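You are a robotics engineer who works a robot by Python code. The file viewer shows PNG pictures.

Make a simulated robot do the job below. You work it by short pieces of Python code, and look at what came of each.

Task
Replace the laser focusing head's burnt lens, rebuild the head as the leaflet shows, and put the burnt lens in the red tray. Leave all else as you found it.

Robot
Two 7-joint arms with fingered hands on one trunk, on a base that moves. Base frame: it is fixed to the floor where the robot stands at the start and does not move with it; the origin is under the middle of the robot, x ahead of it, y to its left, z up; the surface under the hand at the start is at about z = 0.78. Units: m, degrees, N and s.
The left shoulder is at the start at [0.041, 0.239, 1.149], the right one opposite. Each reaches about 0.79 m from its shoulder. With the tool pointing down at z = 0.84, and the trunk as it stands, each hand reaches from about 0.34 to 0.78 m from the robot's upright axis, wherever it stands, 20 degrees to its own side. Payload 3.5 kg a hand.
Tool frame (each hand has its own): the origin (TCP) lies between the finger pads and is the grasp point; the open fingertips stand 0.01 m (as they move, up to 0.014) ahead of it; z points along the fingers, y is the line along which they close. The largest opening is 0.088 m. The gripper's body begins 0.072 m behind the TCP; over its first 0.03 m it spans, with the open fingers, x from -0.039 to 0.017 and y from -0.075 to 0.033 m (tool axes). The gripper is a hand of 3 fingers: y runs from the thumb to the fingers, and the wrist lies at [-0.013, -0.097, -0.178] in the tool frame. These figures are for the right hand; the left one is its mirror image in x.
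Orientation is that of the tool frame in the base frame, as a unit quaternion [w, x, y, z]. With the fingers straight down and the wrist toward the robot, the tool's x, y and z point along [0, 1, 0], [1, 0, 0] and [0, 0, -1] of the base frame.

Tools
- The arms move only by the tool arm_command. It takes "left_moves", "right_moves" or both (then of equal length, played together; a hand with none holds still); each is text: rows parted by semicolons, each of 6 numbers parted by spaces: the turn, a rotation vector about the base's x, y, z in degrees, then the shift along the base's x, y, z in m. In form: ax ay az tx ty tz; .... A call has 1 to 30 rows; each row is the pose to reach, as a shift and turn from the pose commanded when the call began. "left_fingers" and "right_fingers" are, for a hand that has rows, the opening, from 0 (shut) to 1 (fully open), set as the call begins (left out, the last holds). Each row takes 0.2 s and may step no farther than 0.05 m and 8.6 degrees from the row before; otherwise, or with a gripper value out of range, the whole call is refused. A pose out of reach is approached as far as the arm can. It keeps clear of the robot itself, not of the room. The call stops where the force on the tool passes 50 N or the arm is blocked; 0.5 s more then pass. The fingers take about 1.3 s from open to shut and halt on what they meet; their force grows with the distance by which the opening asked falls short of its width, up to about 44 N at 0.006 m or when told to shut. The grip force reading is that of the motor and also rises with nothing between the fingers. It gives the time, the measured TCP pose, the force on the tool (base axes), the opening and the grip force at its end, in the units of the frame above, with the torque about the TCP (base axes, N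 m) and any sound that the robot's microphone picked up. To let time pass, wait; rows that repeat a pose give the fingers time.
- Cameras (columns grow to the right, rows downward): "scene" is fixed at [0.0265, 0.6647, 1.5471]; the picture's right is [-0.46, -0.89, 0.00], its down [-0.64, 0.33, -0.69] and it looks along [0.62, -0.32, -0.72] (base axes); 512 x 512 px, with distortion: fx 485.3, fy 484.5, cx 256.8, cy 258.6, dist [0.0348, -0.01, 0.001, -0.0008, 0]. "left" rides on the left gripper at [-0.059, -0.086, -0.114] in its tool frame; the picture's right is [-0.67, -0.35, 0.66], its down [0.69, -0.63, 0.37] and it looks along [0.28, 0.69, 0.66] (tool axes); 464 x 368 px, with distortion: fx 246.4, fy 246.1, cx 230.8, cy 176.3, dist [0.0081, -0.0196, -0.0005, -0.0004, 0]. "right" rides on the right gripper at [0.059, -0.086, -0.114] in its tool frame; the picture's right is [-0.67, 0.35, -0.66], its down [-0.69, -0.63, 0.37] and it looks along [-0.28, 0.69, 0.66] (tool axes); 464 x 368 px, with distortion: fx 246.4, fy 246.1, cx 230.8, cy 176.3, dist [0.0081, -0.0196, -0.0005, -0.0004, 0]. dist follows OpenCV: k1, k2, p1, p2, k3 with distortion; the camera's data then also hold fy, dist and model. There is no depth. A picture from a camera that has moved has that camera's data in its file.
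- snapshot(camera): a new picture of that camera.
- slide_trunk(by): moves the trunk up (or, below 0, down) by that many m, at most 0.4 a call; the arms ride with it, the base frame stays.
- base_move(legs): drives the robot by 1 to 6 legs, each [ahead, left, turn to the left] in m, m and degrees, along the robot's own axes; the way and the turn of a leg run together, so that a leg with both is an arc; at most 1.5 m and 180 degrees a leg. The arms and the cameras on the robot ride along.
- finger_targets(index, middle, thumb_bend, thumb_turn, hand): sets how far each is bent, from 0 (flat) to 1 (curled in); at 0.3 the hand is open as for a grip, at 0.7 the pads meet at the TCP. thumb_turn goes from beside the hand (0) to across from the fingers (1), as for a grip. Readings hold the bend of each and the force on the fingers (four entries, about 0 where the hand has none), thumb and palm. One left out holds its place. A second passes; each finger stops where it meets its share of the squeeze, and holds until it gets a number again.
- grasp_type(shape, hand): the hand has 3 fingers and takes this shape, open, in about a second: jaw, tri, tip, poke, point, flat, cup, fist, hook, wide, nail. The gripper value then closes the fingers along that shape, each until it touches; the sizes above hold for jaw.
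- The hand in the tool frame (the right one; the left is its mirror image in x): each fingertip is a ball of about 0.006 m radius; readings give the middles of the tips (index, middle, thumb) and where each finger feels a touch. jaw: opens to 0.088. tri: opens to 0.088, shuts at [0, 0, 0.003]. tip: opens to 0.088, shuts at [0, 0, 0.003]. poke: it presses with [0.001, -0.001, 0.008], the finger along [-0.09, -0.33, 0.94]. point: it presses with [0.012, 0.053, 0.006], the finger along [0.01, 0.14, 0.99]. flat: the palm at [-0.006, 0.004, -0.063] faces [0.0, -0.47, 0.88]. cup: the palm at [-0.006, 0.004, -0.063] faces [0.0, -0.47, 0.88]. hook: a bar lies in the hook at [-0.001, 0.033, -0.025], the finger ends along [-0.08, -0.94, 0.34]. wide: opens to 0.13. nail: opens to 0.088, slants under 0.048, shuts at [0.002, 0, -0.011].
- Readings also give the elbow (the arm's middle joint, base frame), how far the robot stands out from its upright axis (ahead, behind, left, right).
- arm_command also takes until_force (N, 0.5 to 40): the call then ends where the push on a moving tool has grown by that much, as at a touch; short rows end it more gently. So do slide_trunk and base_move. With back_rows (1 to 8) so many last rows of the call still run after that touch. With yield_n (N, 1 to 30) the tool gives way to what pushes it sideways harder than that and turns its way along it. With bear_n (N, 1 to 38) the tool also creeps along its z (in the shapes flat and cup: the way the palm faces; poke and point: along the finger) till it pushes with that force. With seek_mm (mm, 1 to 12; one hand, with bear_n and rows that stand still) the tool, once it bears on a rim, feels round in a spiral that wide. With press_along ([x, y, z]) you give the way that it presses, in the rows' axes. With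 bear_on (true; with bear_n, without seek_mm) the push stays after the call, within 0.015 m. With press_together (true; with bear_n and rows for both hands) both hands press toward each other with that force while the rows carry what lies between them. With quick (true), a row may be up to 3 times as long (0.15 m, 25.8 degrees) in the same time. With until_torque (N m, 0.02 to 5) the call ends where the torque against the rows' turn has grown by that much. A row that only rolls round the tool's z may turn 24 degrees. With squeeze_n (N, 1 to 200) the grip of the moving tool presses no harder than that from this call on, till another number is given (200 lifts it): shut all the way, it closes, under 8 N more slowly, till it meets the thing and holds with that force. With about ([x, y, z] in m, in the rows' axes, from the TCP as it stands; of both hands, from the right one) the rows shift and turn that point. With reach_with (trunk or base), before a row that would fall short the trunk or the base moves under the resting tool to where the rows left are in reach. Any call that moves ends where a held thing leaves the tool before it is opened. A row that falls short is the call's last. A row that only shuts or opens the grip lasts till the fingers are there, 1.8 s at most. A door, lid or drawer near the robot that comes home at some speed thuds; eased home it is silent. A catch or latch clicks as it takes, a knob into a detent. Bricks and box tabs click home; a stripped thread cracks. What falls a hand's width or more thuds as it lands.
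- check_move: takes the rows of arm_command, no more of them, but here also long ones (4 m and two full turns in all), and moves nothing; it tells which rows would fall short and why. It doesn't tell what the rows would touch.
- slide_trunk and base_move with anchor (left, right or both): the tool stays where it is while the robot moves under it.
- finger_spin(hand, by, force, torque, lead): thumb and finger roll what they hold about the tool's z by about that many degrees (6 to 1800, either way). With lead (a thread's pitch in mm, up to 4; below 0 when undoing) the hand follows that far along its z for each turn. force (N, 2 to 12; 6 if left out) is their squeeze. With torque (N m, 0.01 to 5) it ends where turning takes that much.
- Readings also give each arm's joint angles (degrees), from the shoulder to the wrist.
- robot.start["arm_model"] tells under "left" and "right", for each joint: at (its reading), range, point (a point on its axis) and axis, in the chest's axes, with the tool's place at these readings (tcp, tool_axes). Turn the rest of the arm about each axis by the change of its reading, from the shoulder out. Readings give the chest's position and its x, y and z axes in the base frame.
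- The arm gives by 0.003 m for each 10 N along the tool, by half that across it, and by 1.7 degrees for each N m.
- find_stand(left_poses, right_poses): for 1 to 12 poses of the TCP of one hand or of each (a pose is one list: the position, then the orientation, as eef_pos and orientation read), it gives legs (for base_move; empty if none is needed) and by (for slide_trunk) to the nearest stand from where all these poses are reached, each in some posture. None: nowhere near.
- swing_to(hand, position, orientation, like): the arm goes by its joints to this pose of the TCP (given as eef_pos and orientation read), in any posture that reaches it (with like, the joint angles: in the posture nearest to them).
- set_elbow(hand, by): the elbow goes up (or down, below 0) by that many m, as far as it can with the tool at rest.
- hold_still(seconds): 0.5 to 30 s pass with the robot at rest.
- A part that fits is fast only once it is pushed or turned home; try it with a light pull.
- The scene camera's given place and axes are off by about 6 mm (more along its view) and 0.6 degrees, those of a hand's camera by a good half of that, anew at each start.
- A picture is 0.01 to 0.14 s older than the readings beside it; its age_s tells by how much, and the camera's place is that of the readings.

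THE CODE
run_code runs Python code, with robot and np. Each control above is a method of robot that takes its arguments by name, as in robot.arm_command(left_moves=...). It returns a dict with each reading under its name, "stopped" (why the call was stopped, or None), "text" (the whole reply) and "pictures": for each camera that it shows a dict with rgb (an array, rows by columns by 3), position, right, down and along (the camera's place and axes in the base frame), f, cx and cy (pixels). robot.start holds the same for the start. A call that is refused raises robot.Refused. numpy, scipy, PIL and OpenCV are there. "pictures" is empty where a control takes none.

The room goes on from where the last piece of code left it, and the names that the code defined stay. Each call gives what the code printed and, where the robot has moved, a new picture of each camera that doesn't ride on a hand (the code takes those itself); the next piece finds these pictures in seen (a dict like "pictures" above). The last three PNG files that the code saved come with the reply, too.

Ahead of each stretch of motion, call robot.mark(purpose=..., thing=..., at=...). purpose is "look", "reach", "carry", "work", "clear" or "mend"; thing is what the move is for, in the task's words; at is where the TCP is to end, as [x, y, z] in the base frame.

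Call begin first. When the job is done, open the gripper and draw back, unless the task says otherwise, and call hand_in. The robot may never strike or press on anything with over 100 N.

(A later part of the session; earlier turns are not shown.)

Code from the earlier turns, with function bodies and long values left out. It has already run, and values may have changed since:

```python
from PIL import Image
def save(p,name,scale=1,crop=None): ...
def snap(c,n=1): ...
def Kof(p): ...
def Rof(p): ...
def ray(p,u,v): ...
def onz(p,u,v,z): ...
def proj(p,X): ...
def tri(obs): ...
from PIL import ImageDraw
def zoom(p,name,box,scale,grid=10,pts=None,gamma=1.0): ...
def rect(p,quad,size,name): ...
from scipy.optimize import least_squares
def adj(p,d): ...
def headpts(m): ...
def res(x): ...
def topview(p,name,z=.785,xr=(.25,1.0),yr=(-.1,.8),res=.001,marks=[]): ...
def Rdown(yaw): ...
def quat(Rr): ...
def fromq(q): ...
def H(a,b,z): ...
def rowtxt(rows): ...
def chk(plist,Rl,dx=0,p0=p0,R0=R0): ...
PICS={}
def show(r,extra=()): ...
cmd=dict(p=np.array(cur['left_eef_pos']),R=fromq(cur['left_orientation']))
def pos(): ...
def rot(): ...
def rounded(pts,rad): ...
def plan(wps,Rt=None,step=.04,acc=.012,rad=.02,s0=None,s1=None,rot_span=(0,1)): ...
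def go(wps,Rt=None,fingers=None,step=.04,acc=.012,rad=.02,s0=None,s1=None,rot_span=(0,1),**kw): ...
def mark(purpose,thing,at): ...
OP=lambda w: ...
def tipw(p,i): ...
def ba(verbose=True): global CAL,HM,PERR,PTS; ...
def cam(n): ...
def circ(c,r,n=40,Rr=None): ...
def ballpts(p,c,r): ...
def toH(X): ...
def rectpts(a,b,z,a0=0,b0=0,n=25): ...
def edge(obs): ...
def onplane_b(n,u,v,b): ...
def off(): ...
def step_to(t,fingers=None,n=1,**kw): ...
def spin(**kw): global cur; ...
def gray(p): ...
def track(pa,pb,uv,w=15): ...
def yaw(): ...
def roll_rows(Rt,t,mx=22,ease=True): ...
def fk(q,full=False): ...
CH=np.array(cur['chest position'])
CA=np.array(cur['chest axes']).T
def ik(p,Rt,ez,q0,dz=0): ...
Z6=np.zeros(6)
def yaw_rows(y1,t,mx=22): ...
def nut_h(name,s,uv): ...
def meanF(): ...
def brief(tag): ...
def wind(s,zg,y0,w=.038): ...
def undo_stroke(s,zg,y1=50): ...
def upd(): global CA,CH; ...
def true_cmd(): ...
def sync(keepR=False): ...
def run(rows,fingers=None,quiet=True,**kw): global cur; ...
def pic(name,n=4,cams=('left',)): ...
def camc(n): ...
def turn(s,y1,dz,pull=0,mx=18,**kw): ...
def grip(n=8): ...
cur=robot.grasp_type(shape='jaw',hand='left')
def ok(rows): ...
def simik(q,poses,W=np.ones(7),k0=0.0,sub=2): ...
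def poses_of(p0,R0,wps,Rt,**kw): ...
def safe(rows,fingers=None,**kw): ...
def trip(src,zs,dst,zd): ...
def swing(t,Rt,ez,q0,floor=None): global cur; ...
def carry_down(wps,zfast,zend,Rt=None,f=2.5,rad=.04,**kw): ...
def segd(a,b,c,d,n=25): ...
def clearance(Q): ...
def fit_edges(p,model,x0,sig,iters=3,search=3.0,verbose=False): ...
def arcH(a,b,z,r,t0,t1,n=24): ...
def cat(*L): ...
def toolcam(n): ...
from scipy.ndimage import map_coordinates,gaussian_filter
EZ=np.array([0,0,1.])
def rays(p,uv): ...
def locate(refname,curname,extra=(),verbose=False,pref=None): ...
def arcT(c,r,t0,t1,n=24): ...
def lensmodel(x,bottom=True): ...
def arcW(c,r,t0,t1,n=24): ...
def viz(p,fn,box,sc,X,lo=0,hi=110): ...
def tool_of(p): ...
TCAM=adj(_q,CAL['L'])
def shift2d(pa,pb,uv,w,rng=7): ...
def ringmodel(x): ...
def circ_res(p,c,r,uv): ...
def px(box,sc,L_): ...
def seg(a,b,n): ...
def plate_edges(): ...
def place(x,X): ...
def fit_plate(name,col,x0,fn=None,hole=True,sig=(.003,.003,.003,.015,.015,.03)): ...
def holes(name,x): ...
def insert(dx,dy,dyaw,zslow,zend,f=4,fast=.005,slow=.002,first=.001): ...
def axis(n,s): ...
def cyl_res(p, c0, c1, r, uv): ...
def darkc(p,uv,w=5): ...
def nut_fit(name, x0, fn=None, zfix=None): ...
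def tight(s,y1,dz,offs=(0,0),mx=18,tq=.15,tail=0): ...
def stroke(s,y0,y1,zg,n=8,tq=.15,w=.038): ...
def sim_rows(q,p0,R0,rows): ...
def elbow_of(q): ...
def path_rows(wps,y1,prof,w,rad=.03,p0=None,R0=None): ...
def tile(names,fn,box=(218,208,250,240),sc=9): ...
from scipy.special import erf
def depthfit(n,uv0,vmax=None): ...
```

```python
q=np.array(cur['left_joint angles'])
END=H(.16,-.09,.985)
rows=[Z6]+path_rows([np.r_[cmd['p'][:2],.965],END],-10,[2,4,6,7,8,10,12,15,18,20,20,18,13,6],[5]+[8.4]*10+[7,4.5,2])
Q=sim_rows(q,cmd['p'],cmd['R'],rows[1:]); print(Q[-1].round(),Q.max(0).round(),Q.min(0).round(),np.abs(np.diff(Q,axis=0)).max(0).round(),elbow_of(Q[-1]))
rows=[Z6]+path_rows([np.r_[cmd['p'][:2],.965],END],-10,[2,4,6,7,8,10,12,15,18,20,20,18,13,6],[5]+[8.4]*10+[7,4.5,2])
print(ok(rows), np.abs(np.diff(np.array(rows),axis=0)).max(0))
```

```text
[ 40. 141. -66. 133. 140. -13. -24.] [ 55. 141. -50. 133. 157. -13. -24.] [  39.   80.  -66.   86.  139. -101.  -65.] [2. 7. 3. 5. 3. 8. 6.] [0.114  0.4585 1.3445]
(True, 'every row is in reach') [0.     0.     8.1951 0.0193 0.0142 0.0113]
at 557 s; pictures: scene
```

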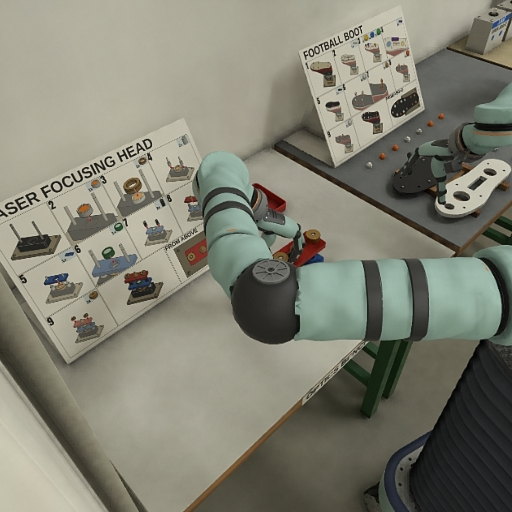

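```python
sc=cam('tA8_scene'); so=sc['position']
def raydist(Q):
    T,RT,pp,ax=fk(Q,True); P=[CH+CA@x for x in (pp[1],pp[3],pp[5],T)]; best=9
    for tgt in (H(.05,0,.91),H(-.05,0,.91),H(0,-.02,.83)):
        u=tgt-so; u/=np.linalg.norm(u)
        for a,b in zip(P[:-1],P[1:]):
            X=a+np.linspace(0,1,20)[:,None]*(b-a)-so; best=min(best,np.linalg.norm(X-np.outer(X@u,u),axis=1).min())
    return best
res=[]
for e1 in (-.12,-.06,0,.06,.12,.18):
  for e2 in (-.18,-.12,-.06):
    for z in (.97,1.0):
      for y in (-110,-80):
        wps=[np.r_[cmd['p'][:2],.96],H(e1,e2,z)]
        Q=simik(q,poses_of(cmd['p'],cmd['R'],wps,Rdown(y),rad=.03))
        lim=Q[:,1].max()<140 and Q[:,3].max()<140 and Q[:,4].max()<161 and Q[:,5].max()<-25
        if lim: res.append((round(raydist(Q[-1]),3),e1,e2,z,y,Q[-1].round(),elbow_of(Q[-1]).round(2)))
for r in sorted(res,key=lambda r:-r[0])[:12]: print(r)
```

```text
(np.float64(0.017), -0.12, -0.06, 1.0, -110, array([ 72.,  71., -54., 105., 150., -91., -35.]), array([0.37, 0.47, 1.15]))
(np.float64(0.014), 0, -0.12, 0.97, -110, array([ 52.,  96., -48., 121., 156., -83., -56.]), array([0.25, 0.53, 1.19]))
(np.float64(0.011), 0, -0.18, 0.97, -110, array([ 47., 106., -47., 134., 154., -72., -60.]), array([0.22, 0.53, 1.22]))
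(np.float64(0.01), -0.06, -0.12, 0.97, -110, array([ 59.,  85., -50., 122., 148., -82., -43.]), array([0.3 , 0.51, 1.16]))
(np.float64(0.01), 0, -0.06, 1.0, -80, array([ 55., 100., -48., 116., 149., -69., -38.]), array([0.24, 0.53, 1.21]))
(np.float64(0.007), -0.06, -0.18, 0.97, -110, array([ 56.,  91., -48., 135., 144., -73., -41.]), array([0.27, 0.52, 1.18]))
(np.float64(0.007), -0.06, -0.12, 1.0, -110, array([ 63.,  87., -49., 122., 153., -85., -41.]), array([0.3 , 0.51, 1.17]))
(np.float64(0.007), -0.06, -0.06, 0.97, -80, array([ 59.,  89., -52., 118., 135., -65., -27.]), array([0.29, 0.52, 1.17]))
(np.float64(0.007), 0, -0.06, 0.97, -80, array([ 52.,  98., -49., 116., 146., -65., -41.]), array([0.25, 0.53, 1.2 ]))
(np.float64(0.006), -0.12, -0.06, 0.97, -110, array([ 69.,  70., -55., 105., 146., -89., -38.]), array([0.37, 0.47, 1.13]))
(np.float64(0.006), -0.12, -0.06, 1.0, -80, array([ 70.,  80., -55., 117., 131., -68., -12.]), array([0.34, 0.49, 1.17]))
(np.float64(0.006), -0.06, -0.06, 1.0, -80, array([ 63.,  90., -51., 118., 139., -69., -24.]), array([0.29, 0.52, 1.18]))
at 557 s; pictures: none, as the robot has not moved
```

```python
END=H(0,-.12,.985)
mark('clear','laser focusing head',END)
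safe([Z6]+plan([np.r_[cmd['p'][:2],.953]],Rdown(-105),s0=.006,s1=.012),fingers=OP(.040)); brief('up')
pic('fin1',4)
safe(plan([cmd['p']+EZ*.02,END],Rdown(-105),rad=.03),fingers=1.0); brief('back')
pic('fin',4,('left','right','scene'))
zoom(PICS['fin1'],'a.png',(0,0,464,368),2,gamma=.8); zoom(PICS['fin_right'],'b.png',(0,0,464,368),2,gamma=.8); zoom(PICS['fin'],'c.png',(0,0,464,368),2,gamma=.8)
```

```text
up t=559.5 None H [ 0.0445 -0.0003  0.9535] yaw -105.1 F [ 0.7 -0.6 -0.6] M [0.02, 0.0, -0.01] open 0.0398 elbow z 1.1562 q [  58   84  -52   89  160 -101  -58] []
back t=561.3 None H [ 0.0008 -0.1214  0.9857] yaw -105.2 F [ 0.7 -0.1  0.5] M [0.02, -0.01, 0.0] open 0.0811 elbow z 1.2043 q [ 52  99 -46 122 157 -81 -52] []
at 563 s; pictures: scene, a.png, b.png, c.png
```

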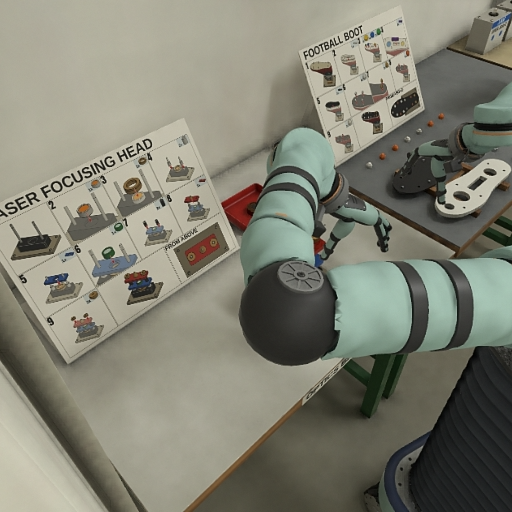

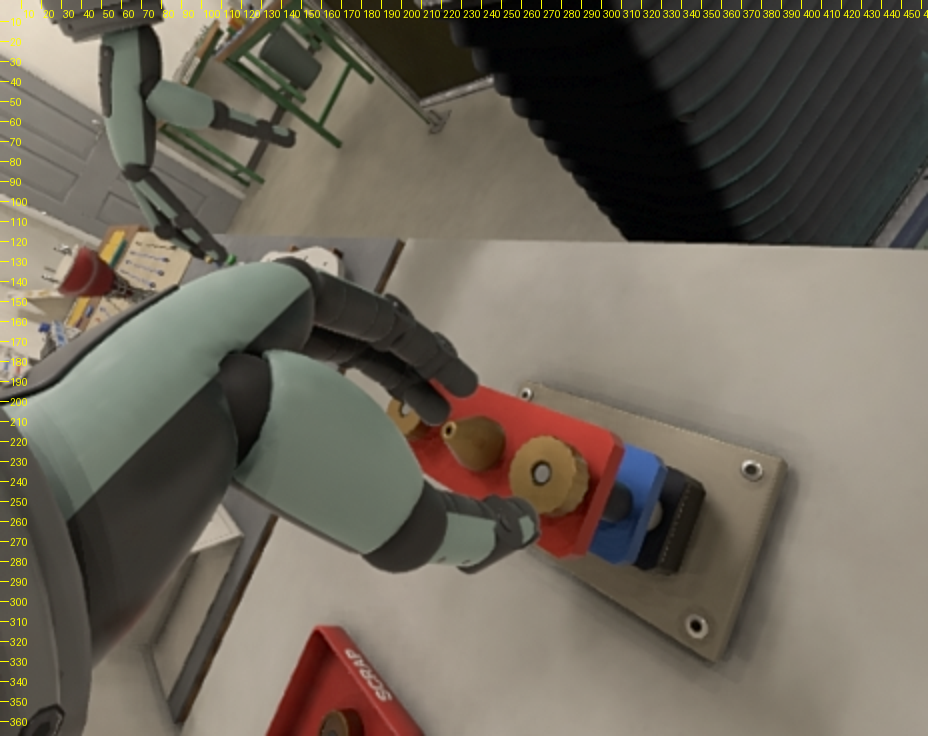

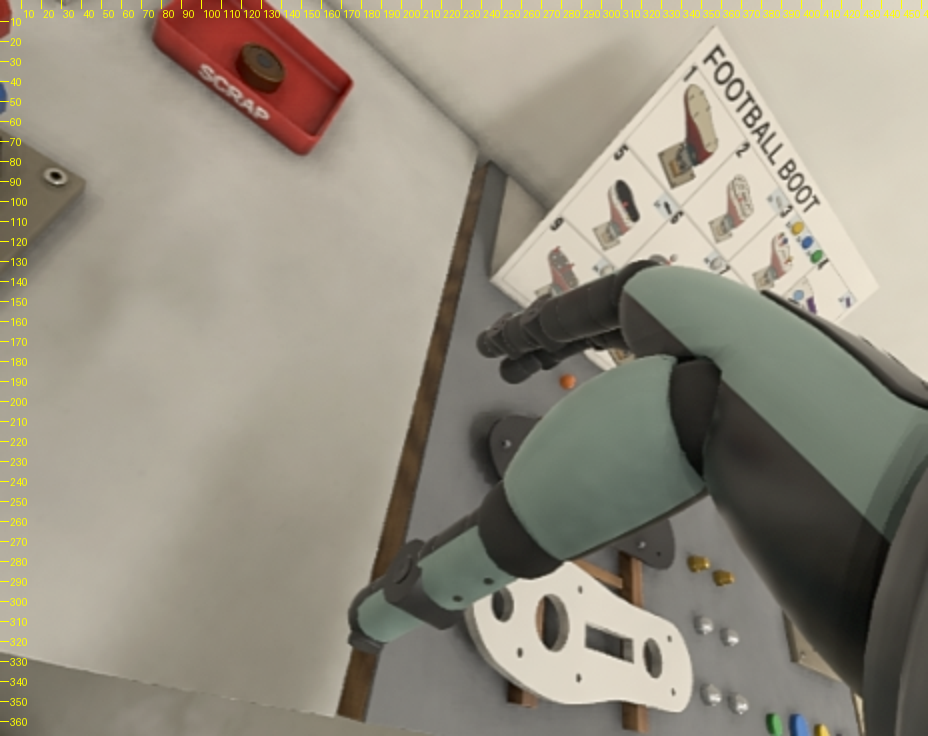

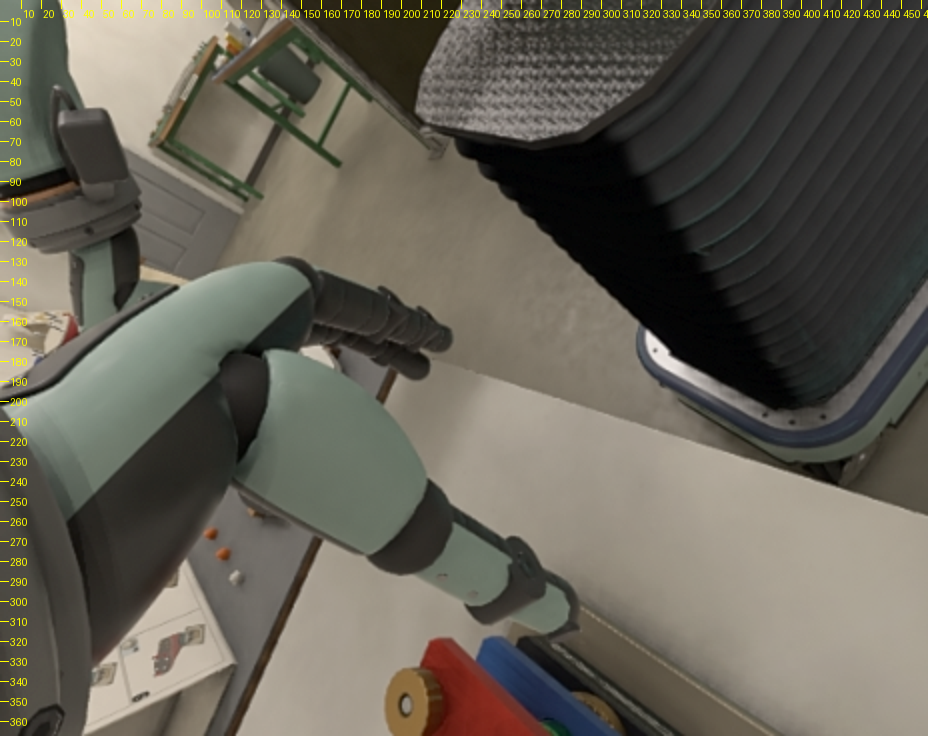

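```python
print([k for k in PICS if k.endswith('scene')])
zoom(PICS['nutA1_scene'],'a.png',(0,115,245,365),5,grid=0,gamma=.9)
A=Image.fromarray(PICS['S']['rgb']); B=Image.fromarray(PICS['nutA1_scene']['rgb'])
im=Image.new('RGB',(1024,512)); im.paste(A,(0,0)); im.paste(B,(512,0)); im.save('b.png')
box=(215,175,355,335); im=Image.new('RGB',(1400,800))
im.paste(A.crop(box).resize((700,800),Image.BICUBIC),(0,0)); im.paste(B.crop(box).resize((700,800),Image.BICUBIC),(700,0)); im.save('c.png')
```

```text
['b_scene', 'f_scene', 't_scene', 'v_scene', 'w_scene', 'x_scene', 'ring2_scene', 'old2_scene', 'z_scene', 'ring3_scene', 'spA3_scene', 'red3_scene', 'nutB1_scene', 'tB0_scene', 'tB1_scene', 'tB3_scene', 'tB6_scene', 'tB7_scene', 'nutA1_scene', 'nutA3_scene', 'tA4_scene', 'tA7_scene', 'tA8_scene', 'fin_scene']
at 563 s; pictures: a.png, b.png, c.png
```

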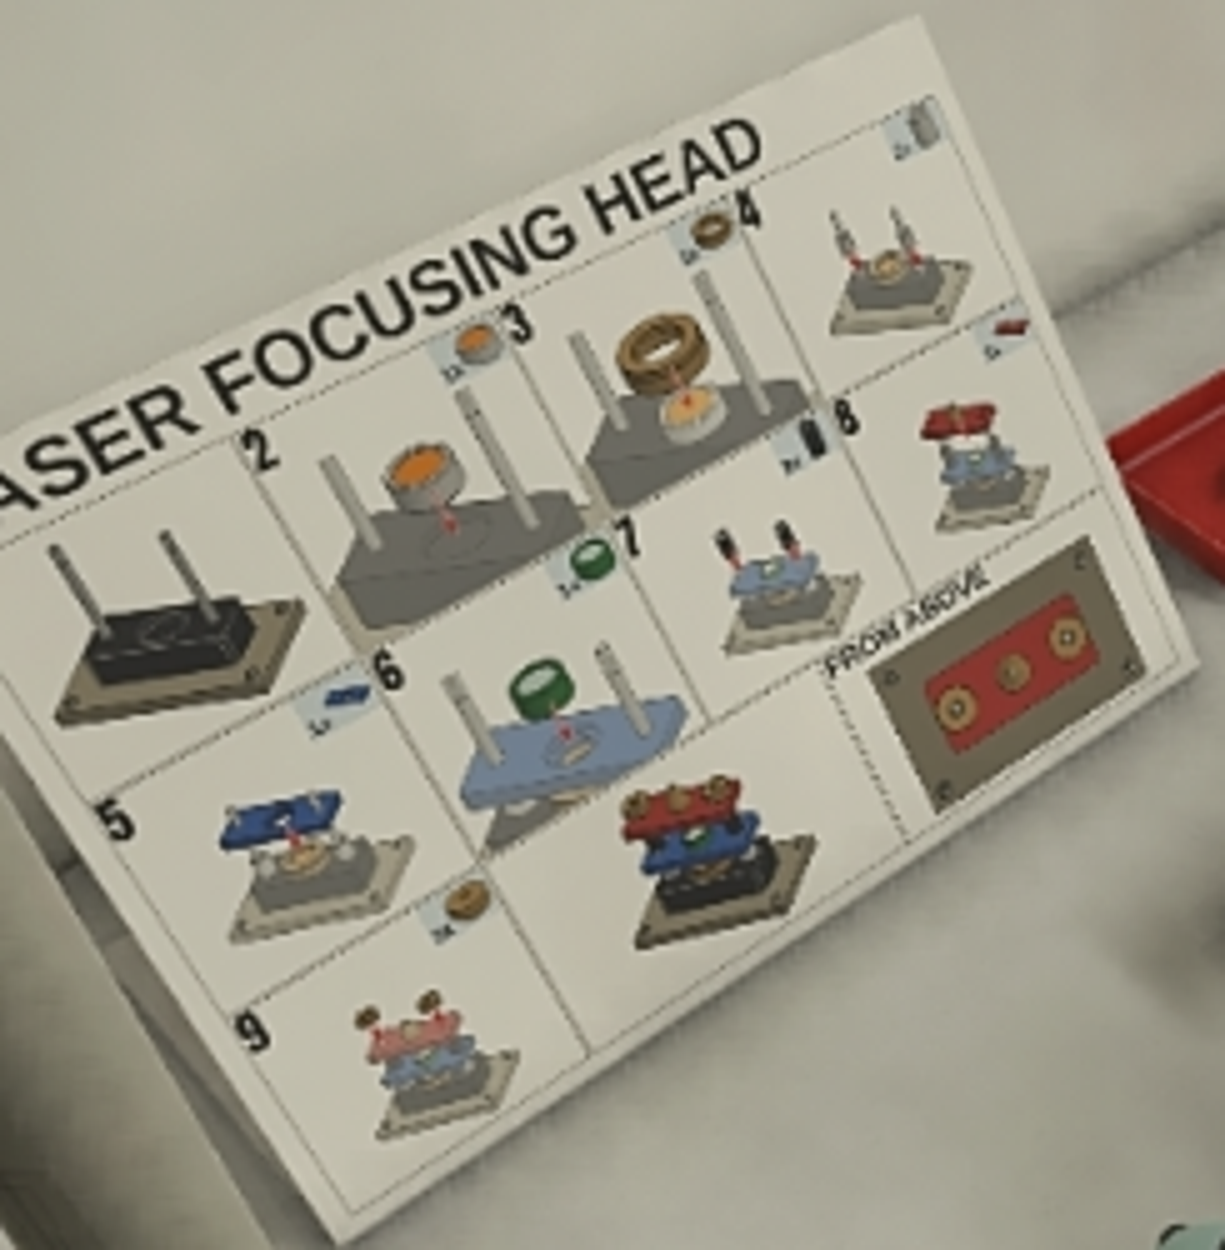

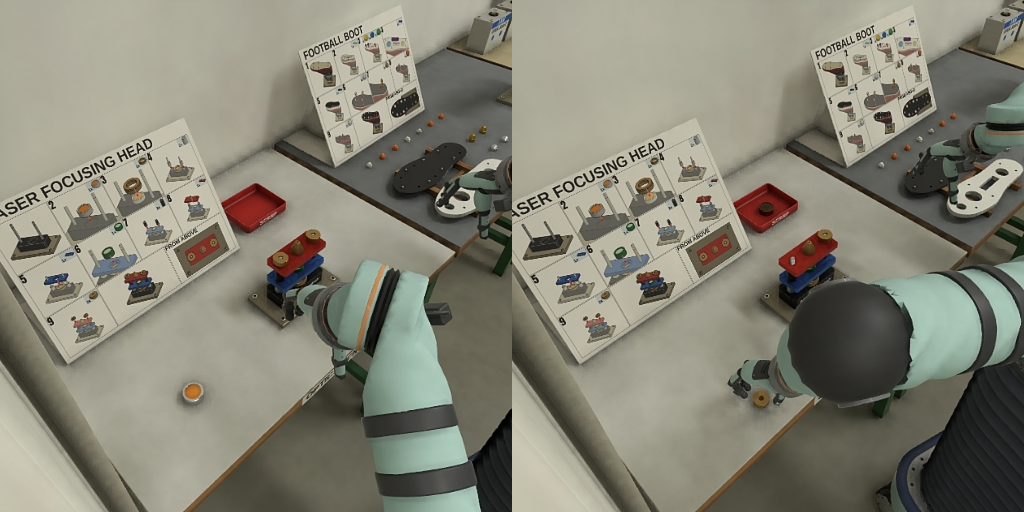

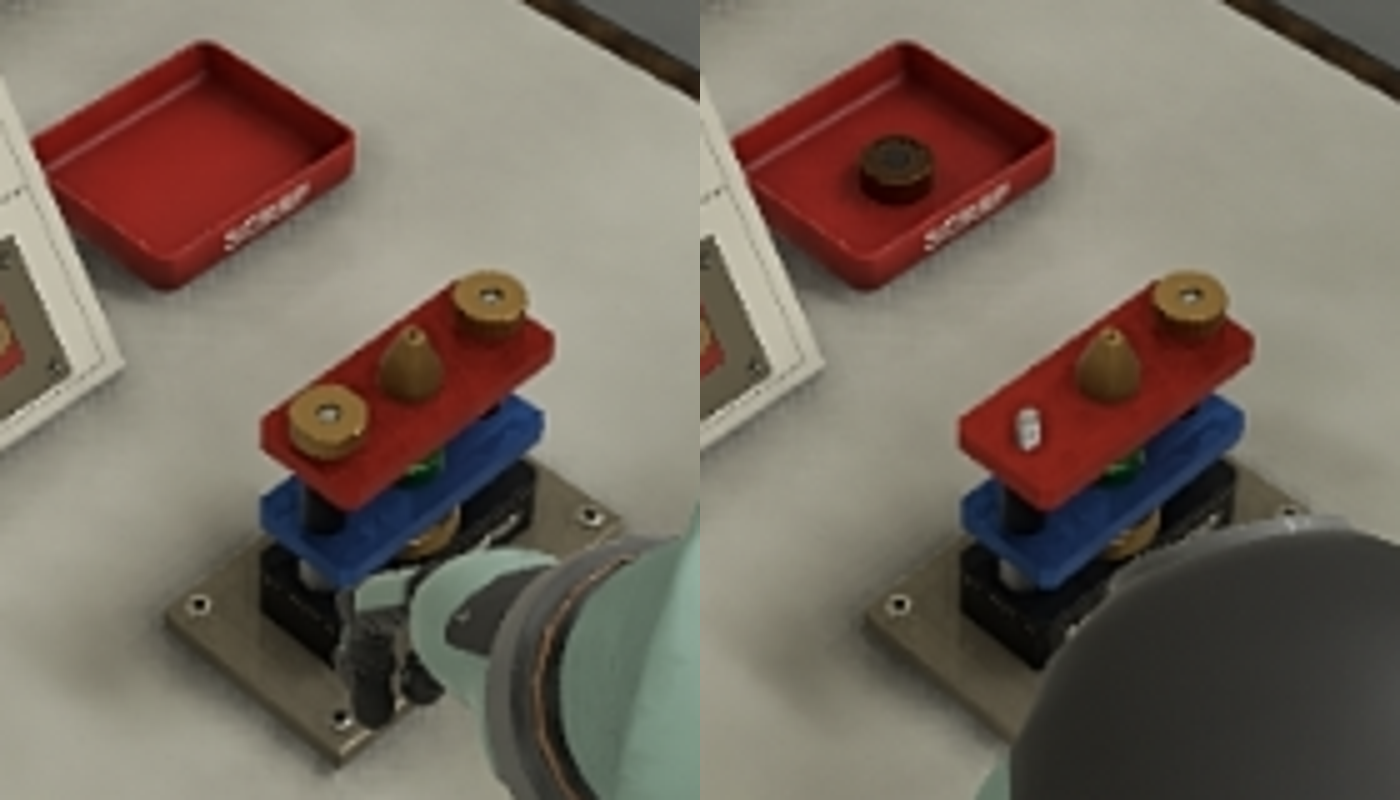

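Request:
hand_in()

```text
Handed in.
```

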